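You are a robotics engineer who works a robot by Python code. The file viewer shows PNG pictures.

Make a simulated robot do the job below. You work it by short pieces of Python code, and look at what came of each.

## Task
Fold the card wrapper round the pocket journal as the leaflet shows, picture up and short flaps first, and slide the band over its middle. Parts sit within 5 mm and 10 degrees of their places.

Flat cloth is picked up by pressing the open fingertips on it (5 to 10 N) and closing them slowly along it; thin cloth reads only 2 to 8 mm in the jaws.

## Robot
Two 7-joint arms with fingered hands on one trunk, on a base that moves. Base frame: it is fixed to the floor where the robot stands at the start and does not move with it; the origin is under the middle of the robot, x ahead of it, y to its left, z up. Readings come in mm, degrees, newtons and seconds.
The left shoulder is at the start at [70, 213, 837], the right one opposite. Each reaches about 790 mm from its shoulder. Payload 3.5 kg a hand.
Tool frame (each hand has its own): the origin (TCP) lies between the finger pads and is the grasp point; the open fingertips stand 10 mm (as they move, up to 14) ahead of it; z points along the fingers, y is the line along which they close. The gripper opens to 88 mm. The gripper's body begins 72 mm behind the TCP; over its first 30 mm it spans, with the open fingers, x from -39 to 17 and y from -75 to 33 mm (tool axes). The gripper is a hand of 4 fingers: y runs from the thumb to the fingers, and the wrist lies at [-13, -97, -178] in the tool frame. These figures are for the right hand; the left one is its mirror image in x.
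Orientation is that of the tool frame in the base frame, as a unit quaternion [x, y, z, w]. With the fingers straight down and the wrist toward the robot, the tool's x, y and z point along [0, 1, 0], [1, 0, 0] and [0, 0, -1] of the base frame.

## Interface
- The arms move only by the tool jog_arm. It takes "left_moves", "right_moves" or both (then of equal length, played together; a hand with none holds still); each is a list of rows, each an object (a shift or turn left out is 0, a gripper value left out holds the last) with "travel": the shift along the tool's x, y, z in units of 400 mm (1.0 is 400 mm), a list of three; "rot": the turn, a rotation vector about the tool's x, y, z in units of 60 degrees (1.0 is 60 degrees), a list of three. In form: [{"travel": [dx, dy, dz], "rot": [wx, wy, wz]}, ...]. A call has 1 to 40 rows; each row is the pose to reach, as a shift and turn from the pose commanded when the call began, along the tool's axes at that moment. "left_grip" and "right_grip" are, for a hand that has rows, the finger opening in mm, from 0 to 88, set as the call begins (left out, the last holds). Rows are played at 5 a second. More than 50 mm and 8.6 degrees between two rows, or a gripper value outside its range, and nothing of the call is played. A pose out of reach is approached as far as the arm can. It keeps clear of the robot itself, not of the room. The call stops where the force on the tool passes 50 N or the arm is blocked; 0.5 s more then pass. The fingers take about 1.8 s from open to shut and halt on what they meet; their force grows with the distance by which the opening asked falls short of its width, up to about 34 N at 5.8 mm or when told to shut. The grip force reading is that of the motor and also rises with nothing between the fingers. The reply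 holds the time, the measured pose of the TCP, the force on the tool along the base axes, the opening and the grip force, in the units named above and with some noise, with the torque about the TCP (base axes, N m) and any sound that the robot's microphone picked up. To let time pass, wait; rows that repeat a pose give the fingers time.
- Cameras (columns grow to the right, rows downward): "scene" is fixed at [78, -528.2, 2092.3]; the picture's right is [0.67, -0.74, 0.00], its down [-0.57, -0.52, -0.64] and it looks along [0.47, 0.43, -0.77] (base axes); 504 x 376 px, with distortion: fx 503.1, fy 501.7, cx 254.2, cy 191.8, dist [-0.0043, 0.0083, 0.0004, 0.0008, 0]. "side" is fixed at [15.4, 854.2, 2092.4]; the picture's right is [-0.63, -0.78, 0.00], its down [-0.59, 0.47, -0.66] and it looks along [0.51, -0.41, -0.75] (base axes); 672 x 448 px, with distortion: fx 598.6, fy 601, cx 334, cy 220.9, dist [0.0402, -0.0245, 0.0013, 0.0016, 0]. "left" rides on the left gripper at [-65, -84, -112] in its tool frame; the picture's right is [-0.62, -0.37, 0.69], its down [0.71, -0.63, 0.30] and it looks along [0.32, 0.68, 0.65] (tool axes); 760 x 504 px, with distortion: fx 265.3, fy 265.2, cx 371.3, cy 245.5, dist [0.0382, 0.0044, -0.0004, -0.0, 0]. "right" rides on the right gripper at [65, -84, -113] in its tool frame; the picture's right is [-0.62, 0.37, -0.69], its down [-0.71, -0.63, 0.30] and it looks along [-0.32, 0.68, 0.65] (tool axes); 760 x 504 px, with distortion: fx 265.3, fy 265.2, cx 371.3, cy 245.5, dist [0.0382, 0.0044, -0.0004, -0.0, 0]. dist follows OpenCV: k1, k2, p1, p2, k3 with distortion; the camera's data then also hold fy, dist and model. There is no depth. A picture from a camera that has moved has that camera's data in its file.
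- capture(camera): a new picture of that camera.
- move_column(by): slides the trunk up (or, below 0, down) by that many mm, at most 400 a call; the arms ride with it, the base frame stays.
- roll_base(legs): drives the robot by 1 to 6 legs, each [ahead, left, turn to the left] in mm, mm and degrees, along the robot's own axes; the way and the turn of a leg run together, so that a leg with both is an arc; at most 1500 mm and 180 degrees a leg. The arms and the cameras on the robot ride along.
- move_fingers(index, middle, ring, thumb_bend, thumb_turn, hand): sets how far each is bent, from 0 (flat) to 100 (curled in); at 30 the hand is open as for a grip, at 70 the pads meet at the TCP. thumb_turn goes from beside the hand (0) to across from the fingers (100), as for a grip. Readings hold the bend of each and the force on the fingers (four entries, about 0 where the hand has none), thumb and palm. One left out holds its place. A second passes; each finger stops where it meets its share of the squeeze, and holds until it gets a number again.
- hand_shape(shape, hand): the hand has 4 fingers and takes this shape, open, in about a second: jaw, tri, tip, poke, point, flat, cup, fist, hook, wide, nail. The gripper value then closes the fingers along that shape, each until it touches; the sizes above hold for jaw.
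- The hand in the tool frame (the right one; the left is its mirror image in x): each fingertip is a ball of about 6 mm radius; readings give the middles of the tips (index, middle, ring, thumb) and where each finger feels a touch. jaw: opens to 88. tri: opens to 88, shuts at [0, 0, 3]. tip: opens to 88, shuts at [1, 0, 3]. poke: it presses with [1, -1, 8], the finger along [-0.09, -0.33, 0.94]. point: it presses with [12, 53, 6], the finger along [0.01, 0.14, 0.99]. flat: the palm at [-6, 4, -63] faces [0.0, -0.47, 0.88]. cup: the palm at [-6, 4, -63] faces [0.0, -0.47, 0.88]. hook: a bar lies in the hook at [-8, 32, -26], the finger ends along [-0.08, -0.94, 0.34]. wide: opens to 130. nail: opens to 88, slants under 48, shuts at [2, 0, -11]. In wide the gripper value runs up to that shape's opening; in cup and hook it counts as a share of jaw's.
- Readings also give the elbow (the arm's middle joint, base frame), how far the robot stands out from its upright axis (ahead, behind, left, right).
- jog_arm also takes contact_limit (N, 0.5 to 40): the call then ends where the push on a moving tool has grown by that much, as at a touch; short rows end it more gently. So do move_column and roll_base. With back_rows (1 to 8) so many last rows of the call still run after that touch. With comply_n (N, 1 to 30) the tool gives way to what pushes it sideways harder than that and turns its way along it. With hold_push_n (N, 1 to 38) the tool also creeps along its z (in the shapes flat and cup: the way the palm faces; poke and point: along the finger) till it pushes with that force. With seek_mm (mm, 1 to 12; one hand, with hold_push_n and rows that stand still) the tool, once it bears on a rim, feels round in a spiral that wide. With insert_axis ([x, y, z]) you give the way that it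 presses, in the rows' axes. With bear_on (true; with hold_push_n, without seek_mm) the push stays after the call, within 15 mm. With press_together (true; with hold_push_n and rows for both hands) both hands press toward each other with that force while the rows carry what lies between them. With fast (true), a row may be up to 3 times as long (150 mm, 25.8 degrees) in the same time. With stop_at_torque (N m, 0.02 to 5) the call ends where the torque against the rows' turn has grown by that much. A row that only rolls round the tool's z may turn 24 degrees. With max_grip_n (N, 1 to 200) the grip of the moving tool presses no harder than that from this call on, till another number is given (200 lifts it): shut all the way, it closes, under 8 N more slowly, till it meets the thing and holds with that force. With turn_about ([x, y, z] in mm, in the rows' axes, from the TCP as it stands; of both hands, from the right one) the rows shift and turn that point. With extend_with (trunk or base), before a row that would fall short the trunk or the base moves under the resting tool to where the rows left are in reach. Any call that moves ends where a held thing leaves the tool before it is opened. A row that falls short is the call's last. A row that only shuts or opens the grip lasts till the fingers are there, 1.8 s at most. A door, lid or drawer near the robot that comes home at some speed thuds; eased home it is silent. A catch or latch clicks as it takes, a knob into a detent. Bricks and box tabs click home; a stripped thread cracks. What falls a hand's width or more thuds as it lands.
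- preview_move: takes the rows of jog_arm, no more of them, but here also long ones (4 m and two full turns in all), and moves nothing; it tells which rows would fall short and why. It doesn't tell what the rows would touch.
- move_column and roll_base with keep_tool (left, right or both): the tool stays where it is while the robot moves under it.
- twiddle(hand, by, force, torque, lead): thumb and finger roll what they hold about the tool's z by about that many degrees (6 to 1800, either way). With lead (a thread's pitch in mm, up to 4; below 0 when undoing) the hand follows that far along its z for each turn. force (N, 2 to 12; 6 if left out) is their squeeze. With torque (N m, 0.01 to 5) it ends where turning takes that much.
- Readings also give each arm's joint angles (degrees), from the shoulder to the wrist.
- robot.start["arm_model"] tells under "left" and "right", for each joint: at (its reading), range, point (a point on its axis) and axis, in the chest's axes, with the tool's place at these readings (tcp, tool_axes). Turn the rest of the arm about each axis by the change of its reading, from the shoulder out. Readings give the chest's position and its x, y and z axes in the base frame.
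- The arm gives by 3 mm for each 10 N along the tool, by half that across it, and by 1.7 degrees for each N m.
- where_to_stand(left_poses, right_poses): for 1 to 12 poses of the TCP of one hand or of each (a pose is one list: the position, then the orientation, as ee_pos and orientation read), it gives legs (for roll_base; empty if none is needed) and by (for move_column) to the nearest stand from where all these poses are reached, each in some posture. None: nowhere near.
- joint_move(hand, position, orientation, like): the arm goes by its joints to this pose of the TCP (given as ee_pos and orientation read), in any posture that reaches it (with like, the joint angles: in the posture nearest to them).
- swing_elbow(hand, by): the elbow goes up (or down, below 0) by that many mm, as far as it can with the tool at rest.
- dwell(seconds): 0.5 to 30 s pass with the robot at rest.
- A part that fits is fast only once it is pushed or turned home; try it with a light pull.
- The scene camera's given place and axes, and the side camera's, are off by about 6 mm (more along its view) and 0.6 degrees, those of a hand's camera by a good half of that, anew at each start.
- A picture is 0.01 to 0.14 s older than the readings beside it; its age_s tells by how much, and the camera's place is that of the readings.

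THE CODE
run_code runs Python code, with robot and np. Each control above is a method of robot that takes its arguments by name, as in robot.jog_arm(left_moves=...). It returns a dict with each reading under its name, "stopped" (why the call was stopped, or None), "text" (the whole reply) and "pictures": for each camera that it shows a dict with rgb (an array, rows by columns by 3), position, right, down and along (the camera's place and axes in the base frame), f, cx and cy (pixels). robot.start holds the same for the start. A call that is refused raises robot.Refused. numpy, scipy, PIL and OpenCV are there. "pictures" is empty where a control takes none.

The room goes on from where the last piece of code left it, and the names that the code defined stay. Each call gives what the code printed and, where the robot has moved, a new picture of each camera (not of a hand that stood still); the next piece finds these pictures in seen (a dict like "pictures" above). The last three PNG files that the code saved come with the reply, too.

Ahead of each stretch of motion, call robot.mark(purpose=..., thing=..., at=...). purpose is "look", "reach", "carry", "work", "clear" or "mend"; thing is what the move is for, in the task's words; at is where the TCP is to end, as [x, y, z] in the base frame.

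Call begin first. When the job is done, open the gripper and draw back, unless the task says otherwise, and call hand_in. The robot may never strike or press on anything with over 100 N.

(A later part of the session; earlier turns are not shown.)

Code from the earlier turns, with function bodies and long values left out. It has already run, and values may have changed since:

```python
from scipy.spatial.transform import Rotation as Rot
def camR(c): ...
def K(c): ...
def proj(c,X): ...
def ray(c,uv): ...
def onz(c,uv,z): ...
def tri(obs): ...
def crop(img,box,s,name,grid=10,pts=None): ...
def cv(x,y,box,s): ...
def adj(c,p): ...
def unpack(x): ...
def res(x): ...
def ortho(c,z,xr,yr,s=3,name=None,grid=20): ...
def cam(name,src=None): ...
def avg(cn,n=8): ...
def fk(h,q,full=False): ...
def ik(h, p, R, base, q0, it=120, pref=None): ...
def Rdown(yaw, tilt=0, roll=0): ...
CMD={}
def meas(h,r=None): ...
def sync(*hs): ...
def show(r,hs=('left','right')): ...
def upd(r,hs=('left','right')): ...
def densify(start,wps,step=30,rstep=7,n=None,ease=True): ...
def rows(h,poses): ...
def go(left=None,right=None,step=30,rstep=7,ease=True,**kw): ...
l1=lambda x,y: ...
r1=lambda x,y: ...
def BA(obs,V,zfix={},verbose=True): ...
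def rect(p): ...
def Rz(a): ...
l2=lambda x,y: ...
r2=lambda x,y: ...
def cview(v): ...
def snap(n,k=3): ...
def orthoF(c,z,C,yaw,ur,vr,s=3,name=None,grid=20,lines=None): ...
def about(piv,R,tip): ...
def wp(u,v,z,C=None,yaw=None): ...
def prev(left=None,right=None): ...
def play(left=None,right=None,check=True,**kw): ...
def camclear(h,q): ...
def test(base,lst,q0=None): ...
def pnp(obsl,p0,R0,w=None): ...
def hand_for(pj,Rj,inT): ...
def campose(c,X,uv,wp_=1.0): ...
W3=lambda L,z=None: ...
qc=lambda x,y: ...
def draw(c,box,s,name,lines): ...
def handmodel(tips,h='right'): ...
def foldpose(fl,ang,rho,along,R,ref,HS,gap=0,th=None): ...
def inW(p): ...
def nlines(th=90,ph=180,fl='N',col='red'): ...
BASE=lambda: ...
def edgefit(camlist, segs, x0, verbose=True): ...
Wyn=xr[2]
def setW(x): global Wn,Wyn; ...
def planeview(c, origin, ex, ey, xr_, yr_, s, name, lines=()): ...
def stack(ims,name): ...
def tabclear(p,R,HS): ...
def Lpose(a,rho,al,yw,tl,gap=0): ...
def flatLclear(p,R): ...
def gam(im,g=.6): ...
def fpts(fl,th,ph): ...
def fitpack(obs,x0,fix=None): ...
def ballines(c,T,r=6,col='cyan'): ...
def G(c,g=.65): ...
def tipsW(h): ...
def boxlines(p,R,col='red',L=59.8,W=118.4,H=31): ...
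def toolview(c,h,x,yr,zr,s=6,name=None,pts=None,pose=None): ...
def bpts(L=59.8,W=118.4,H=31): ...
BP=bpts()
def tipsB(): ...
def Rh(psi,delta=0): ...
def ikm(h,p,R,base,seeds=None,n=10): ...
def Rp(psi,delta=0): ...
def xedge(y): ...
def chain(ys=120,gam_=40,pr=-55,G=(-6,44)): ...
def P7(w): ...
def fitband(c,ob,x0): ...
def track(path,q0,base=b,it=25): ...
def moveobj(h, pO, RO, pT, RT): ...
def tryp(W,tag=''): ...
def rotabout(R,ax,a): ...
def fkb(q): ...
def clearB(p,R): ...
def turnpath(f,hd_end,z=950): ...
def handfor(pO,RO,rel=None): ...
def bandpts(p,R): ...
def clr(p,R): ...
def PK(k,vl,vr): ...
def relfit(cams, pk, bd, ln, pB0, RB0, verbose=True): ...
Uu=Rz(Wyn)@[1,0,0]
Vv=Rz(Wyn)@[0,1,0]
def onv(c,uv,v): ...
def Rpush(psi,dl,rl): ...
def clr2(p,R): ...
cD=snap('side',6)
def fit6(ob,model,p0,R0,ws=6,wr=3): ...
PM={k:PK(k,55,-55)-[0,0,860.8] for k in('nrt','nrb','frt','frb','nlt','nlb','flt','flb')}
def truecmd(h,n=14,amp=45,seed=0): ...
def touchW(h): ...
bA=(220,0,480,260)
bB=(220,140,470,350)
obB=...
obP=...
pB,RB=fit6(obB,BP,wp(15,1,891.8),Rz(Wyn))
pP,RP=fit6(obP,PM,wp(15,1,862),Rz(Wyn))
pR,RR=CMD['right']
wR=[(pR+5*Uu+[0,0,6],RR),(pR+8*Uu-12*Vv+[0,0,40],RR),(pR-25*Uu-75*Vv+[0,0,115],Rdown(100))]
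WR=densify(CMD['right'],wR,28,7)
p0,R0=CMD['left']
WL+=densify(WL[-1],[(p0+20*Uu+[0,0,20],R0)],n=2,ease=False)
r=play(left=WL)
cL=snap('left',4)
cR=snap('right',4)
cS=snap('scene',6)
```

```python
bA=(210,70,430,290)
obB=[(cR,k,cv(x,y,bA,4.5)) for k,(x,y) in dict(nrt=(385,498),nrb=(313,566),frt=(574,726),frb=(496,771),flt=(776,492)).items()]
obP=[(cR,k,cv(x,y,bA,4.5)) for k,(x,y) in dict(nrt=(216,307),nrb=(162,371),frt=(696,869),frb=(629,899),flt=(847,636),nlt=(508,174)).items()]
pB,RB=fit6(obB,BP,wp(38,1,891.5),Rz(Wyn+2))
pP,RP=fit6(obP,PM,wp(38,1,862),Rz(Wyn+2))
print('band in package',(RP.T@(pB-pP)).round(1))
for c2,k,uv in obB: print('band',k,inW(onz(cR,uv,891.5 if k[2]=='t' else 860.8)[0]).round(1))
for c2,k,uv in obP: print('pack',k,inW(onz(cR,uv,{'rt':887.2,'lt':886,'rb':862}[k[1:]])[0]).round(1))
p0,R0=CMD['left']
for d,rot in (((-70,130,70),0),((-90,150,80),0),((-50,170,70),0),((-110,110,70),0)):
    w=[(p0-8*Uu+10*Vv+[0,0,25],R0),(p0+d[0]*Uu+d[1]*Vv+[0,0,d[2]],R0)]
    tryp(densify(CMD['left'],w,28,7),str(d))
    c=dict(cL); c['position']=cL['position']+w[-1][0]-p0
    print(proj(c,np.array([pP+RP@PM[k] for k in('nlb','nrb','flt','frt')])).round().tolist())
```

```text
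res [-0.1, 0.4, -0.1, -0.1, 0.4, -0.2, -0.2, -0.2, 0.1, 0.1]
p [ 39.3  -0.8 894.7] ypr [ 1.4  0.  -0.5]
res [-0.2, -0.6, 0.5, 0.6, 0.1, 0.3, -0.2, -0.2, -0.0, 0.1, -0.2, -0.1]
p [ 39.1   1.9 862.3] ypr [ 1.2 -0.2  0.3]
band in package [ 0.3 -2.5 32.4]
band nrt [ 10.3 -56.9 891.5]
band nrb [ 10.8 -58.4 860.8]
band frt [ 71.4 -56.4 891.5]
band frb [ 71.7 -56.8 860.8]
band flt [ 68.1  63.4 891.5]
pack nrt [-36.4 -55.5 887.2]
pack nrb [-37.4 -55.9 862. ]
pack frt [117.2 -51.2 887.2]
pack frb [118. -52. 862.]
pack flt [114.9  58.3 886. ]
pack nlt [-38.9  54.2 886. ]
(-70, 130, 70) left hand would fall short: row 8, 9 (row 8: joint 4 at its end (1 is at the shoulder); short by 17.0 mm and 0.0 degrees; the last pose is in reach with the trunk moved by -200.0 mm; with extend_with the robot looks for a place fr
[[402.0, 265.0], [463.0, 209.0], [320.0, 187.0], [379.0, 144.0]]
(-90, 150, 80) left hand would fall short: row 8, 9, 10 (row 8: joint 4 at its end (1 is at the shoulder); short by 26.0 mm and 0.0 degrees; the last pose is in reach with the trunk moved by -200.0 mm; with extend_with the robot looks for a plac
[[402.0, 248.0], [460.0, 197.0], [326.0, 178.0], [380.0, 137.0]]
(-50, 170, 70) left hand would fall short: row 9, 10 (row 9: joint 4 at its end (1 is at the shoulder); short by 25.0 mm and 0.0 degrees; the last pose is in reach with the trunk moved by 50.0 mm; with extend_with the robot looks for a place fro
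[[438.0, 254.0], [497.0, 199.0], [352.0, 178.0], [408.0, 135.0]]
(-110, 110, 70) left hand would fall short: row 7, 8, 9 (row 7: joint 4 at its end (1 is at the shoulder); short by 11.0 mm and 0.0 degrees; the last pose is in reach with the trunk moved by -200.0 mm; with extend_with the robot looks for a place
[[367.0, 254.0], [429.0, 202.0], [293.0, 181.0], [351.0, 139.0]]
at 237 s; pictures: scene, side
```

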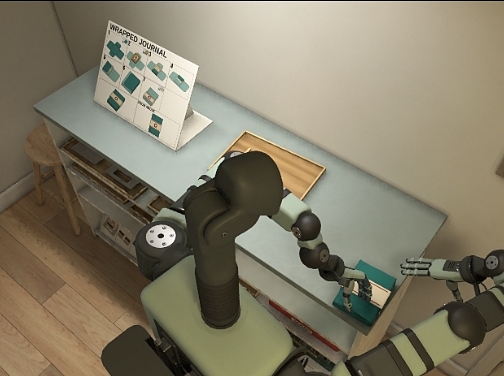

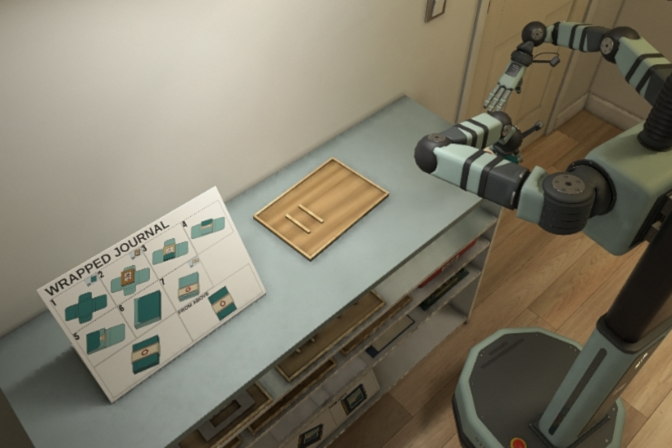

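```python
p0,R0=CMD['left']
for d in ((-15,120,70),(0,120,70),(-10,100,65),(0,90,60)):
    w=[(p0-4*Uu+12*Vv+[0,0,28],R0),(p0+d[0]*Uu+d[1]*Vv+[0,0,d[2]],R0)]
    WL=densify(CMD['left'],w,28,7)
    if tryp(WL,str(d)): break
else: raise SystemExit
robot.mark(purpose='clear',thing='wrapped journal',at=w[-1][0].round().tolist())
r=play(left=WL,left_grip=88)
cL=snap('left',4); cR=snap('right',4); cS=snap('scene',6)
crop(gam(cR['rgb'],.7),(210,70,430,290),4.5,'/tmp/a.png',20)
crop(gam(cL['rgb'],.6),(300,110,540,330),4.2,'/tmp/b.png',20)
crop(cS['rgb'],(300,230,420,340),8,'/tmp/c.png',10)
```

```text
(-15, 120, 70) every row is in reach
t 239.1 stopped None base [275.7, -219.3, -4.7] chest [280.9, -220.2, 1212.7]
  left [660.9, -219.1, 1003.6] F [-0.8, -0.2, 0.3] M [0.01, -0.02, 0.0] w 82.6 g 0.0 ff [0.0, 0.0, 0.0, 0.0, 0.1, 0.0] q [ 93.  48.  88. 137.  55.  22.   0.]
at 239 s; pictures: scene, left, side, a.png, b.png, c.png
```

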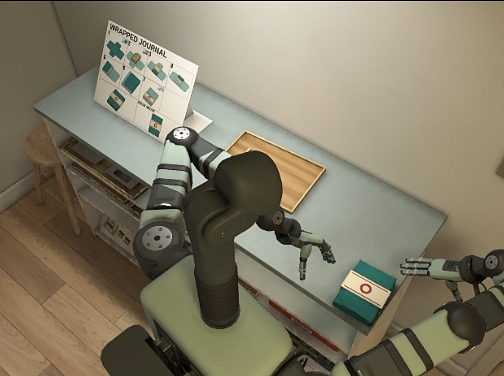

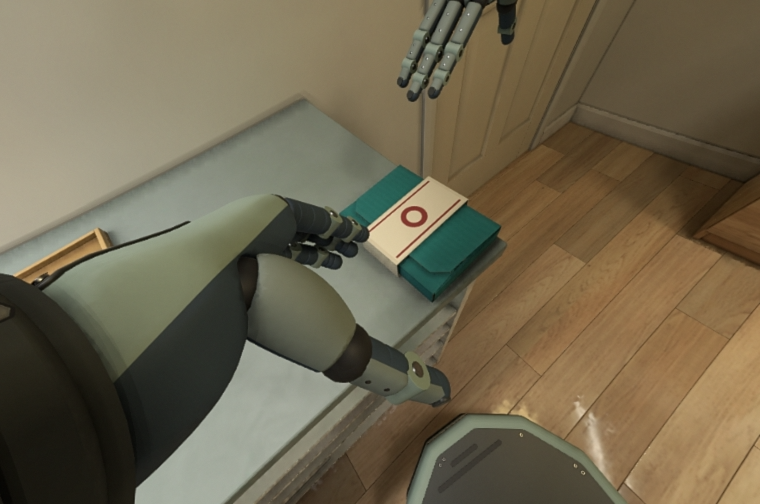

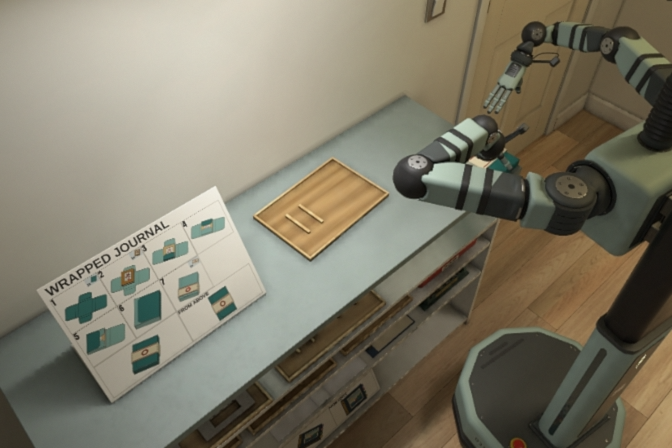

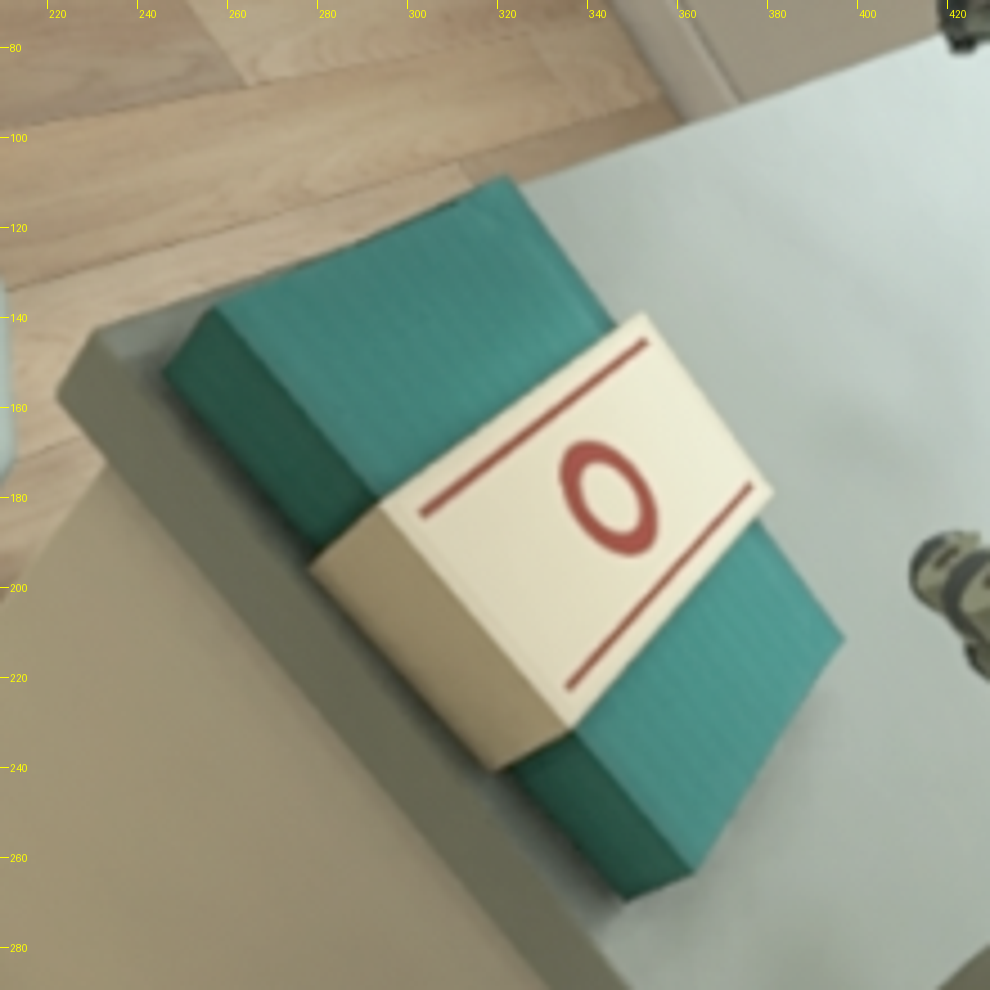

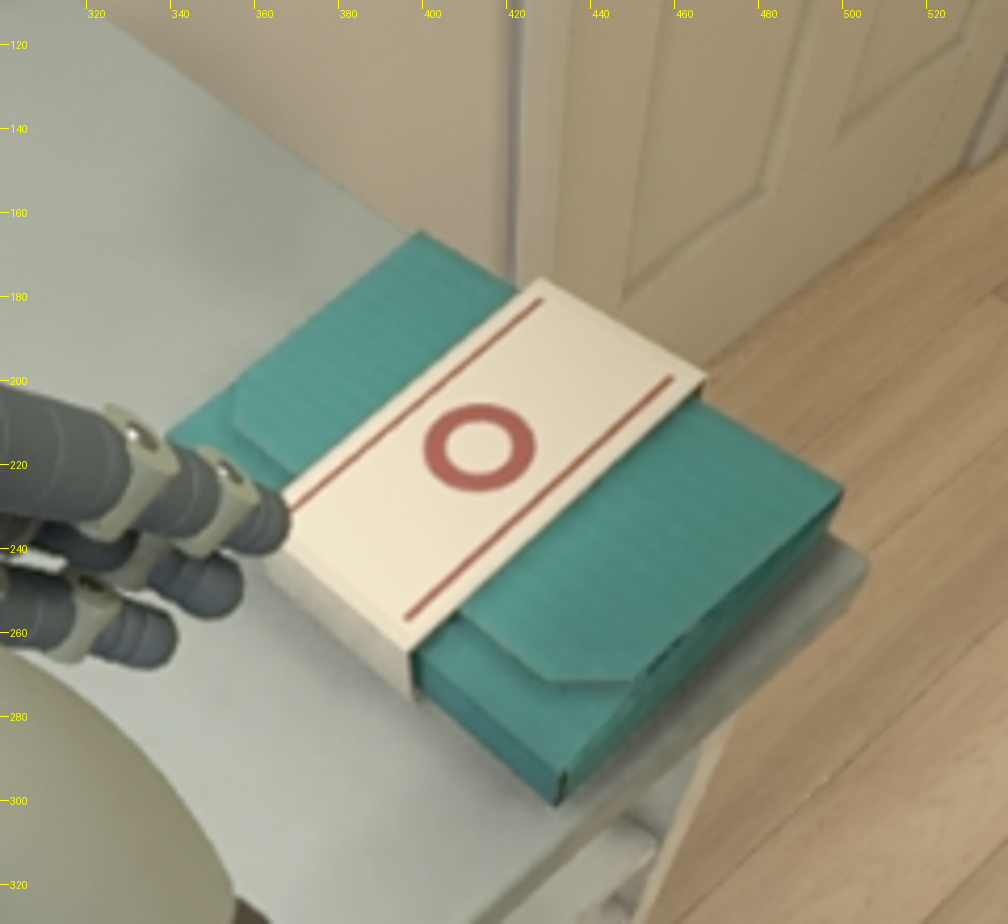

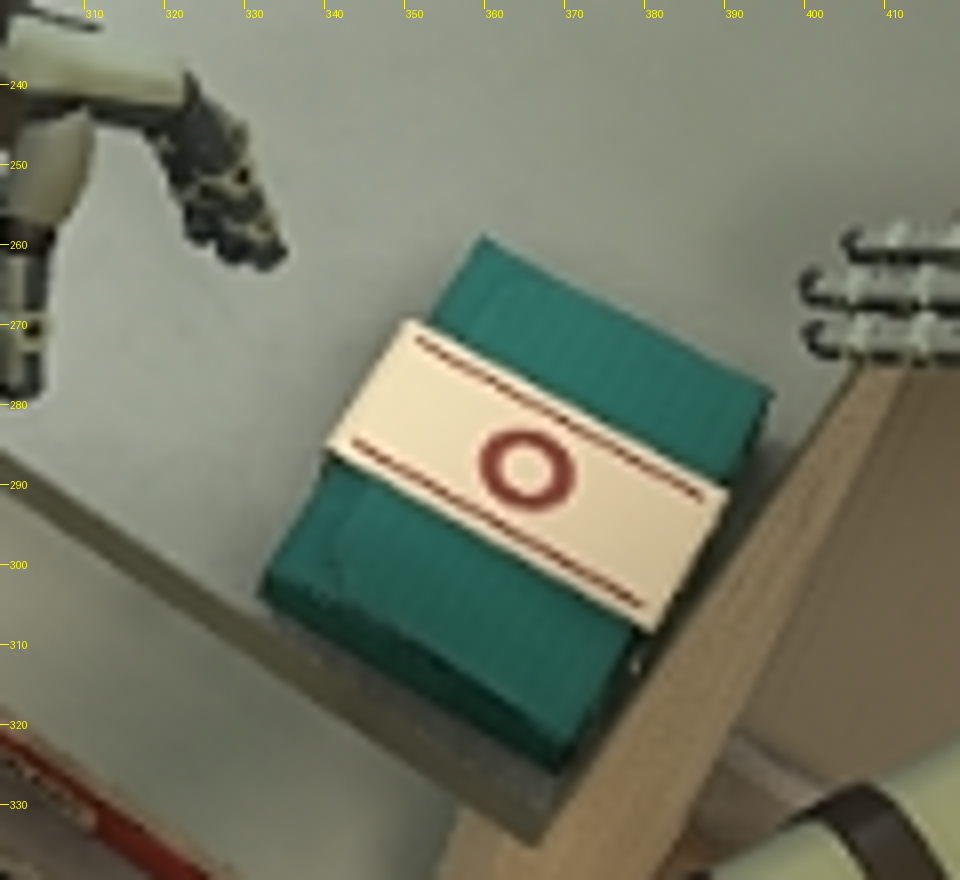

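```python
bA=(210,70,430,290); bB=(300,110,540,330)
oR=dict(B=dict(nrt=(382,499),nrb=(309,567),frt=(572,728),frb=(495,772),flt=(775,492),nlt=(643,310)),P=dict(nrt=(214,306),nrb=(160,371),frt=(695,871),frb=(627,901),flt=(846,637),nlt=(506,174)))
oL=dict(B=dict(frt=(540,276),nrt=(708,375),nlt=(412,651),nlb=(413,699)),P=dict(frt=(420,230),nrt=(843,491),nlt=(560,770),nlb=(557,806),flt=(166,434)))
obB=[(cR,k,cv(x,y,bA,4.5)) for k,(x,y) in oR['B'].items()]+[(cL,k,cv(x,y,bB,4.2)) for k,(x,y) in oL['B'].items()]
obP=[(cR,k,cv(x,y,bA,4.5)) for k,(x,y) in oR['P'].items()]+[(cL,k,cv(x,y,bB,4.2)) for k,(x,y) in oL['P'].items()]
pB,RB=fit6(obB,BP,wp(39,1,891.5),Rz(Wyn+1))
pP,RP=fit6(obP,PM,wp(39,1,862),Rz(Wyn+1))
print('band in package',(RP.T@(pB-pP)).round(1),'turn',Rot.from_matrix(RP.T@RB).as_rotvec(degrees=True).round(1))
for c,k,uv in obP:
    print('R' if c is cR else 'L',k,(RP.T@(onz(c,uv,(pP+RP@PM[k])[2])[0]-pP)).round(1))
crop(gam(cD['rgb'],.8),(30,180,280,410),4,'/tmp/a.png',0)
```

```text
res [-0.2, 0.9, 0.6, 0.2, 0.1, -0.6, -0.3, -0.5, -0.0, -0.1, 0.0, 0.3, 0.5, 0.1, 0.1, -0.3, -0.7, -0.3, 0.5, 0.6]
p [ 40.1   0.5 891.6] ypr [ 1.7 -0.4  0.1]
res [-0.2, -0.2, 0.5, 0.8, 0.1, 0.6, -0.0, -0.0, 0.2, 0.3, 0.2, -0.1, 0.4, 0.1, 1.1, -0.7, 0.6, 1.0, -0.5, 1.0, -0.2, 0.1]
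p [ 40.3   1.1 861.4] ypr [ 1.3 -0.1  0.4]
band in package [-0.1 -0.3 30.2] turn [-0.3 -0.3  0.3]
R nrt [-77.  -55.   25.2]
R nrb [-78.  -55.7   0. ]
R frt [ 76.7 -54.6  25.2]
R frb [ 77.2 -55.8  -0. ]
R flt [76.7 55.1 22.9]
R nlt [-77.2  54.5  22.9]
L frt [ 77.7 -54.8  25.2]
L nrt [-77.  -53.5  25.2]
L nlt [-76.1  54.5  22.9]
L nlb [-76.9  54.6   0. ]
L flt [77.1 54.8 22.9]
at 239 s; pictures: a.png
```

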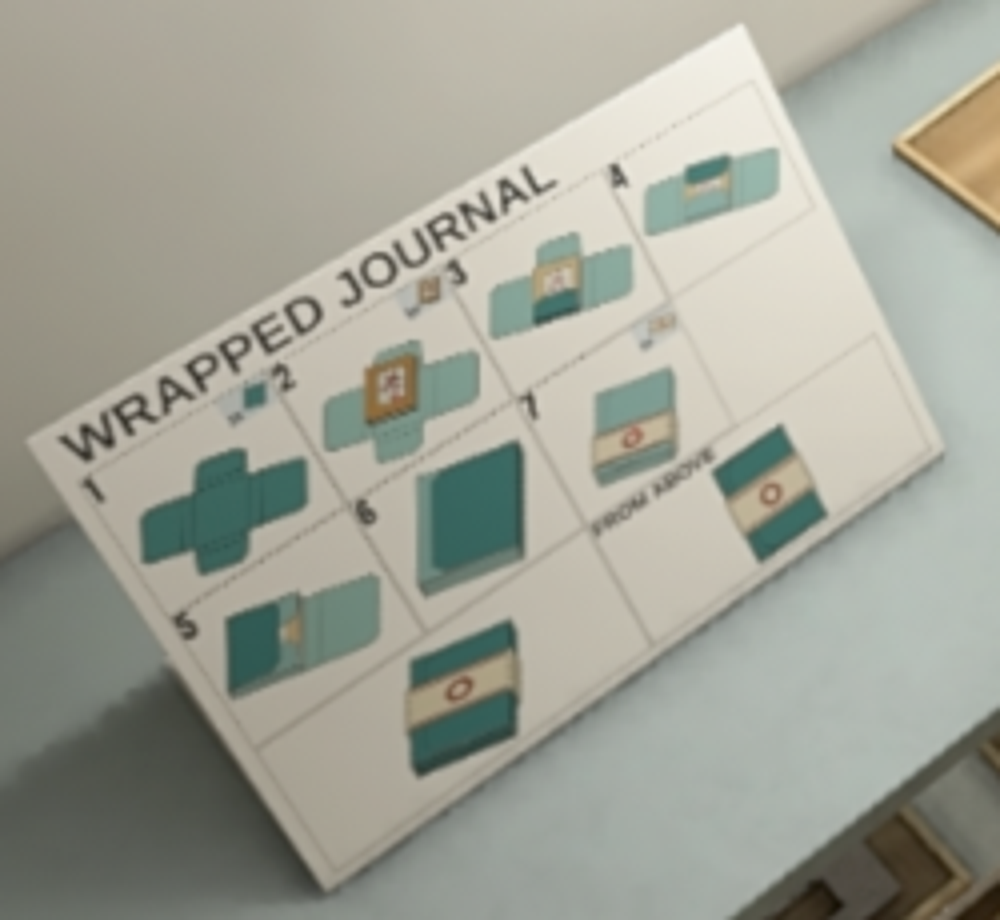

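Request:
hand_in()

```text
Handed in.
```

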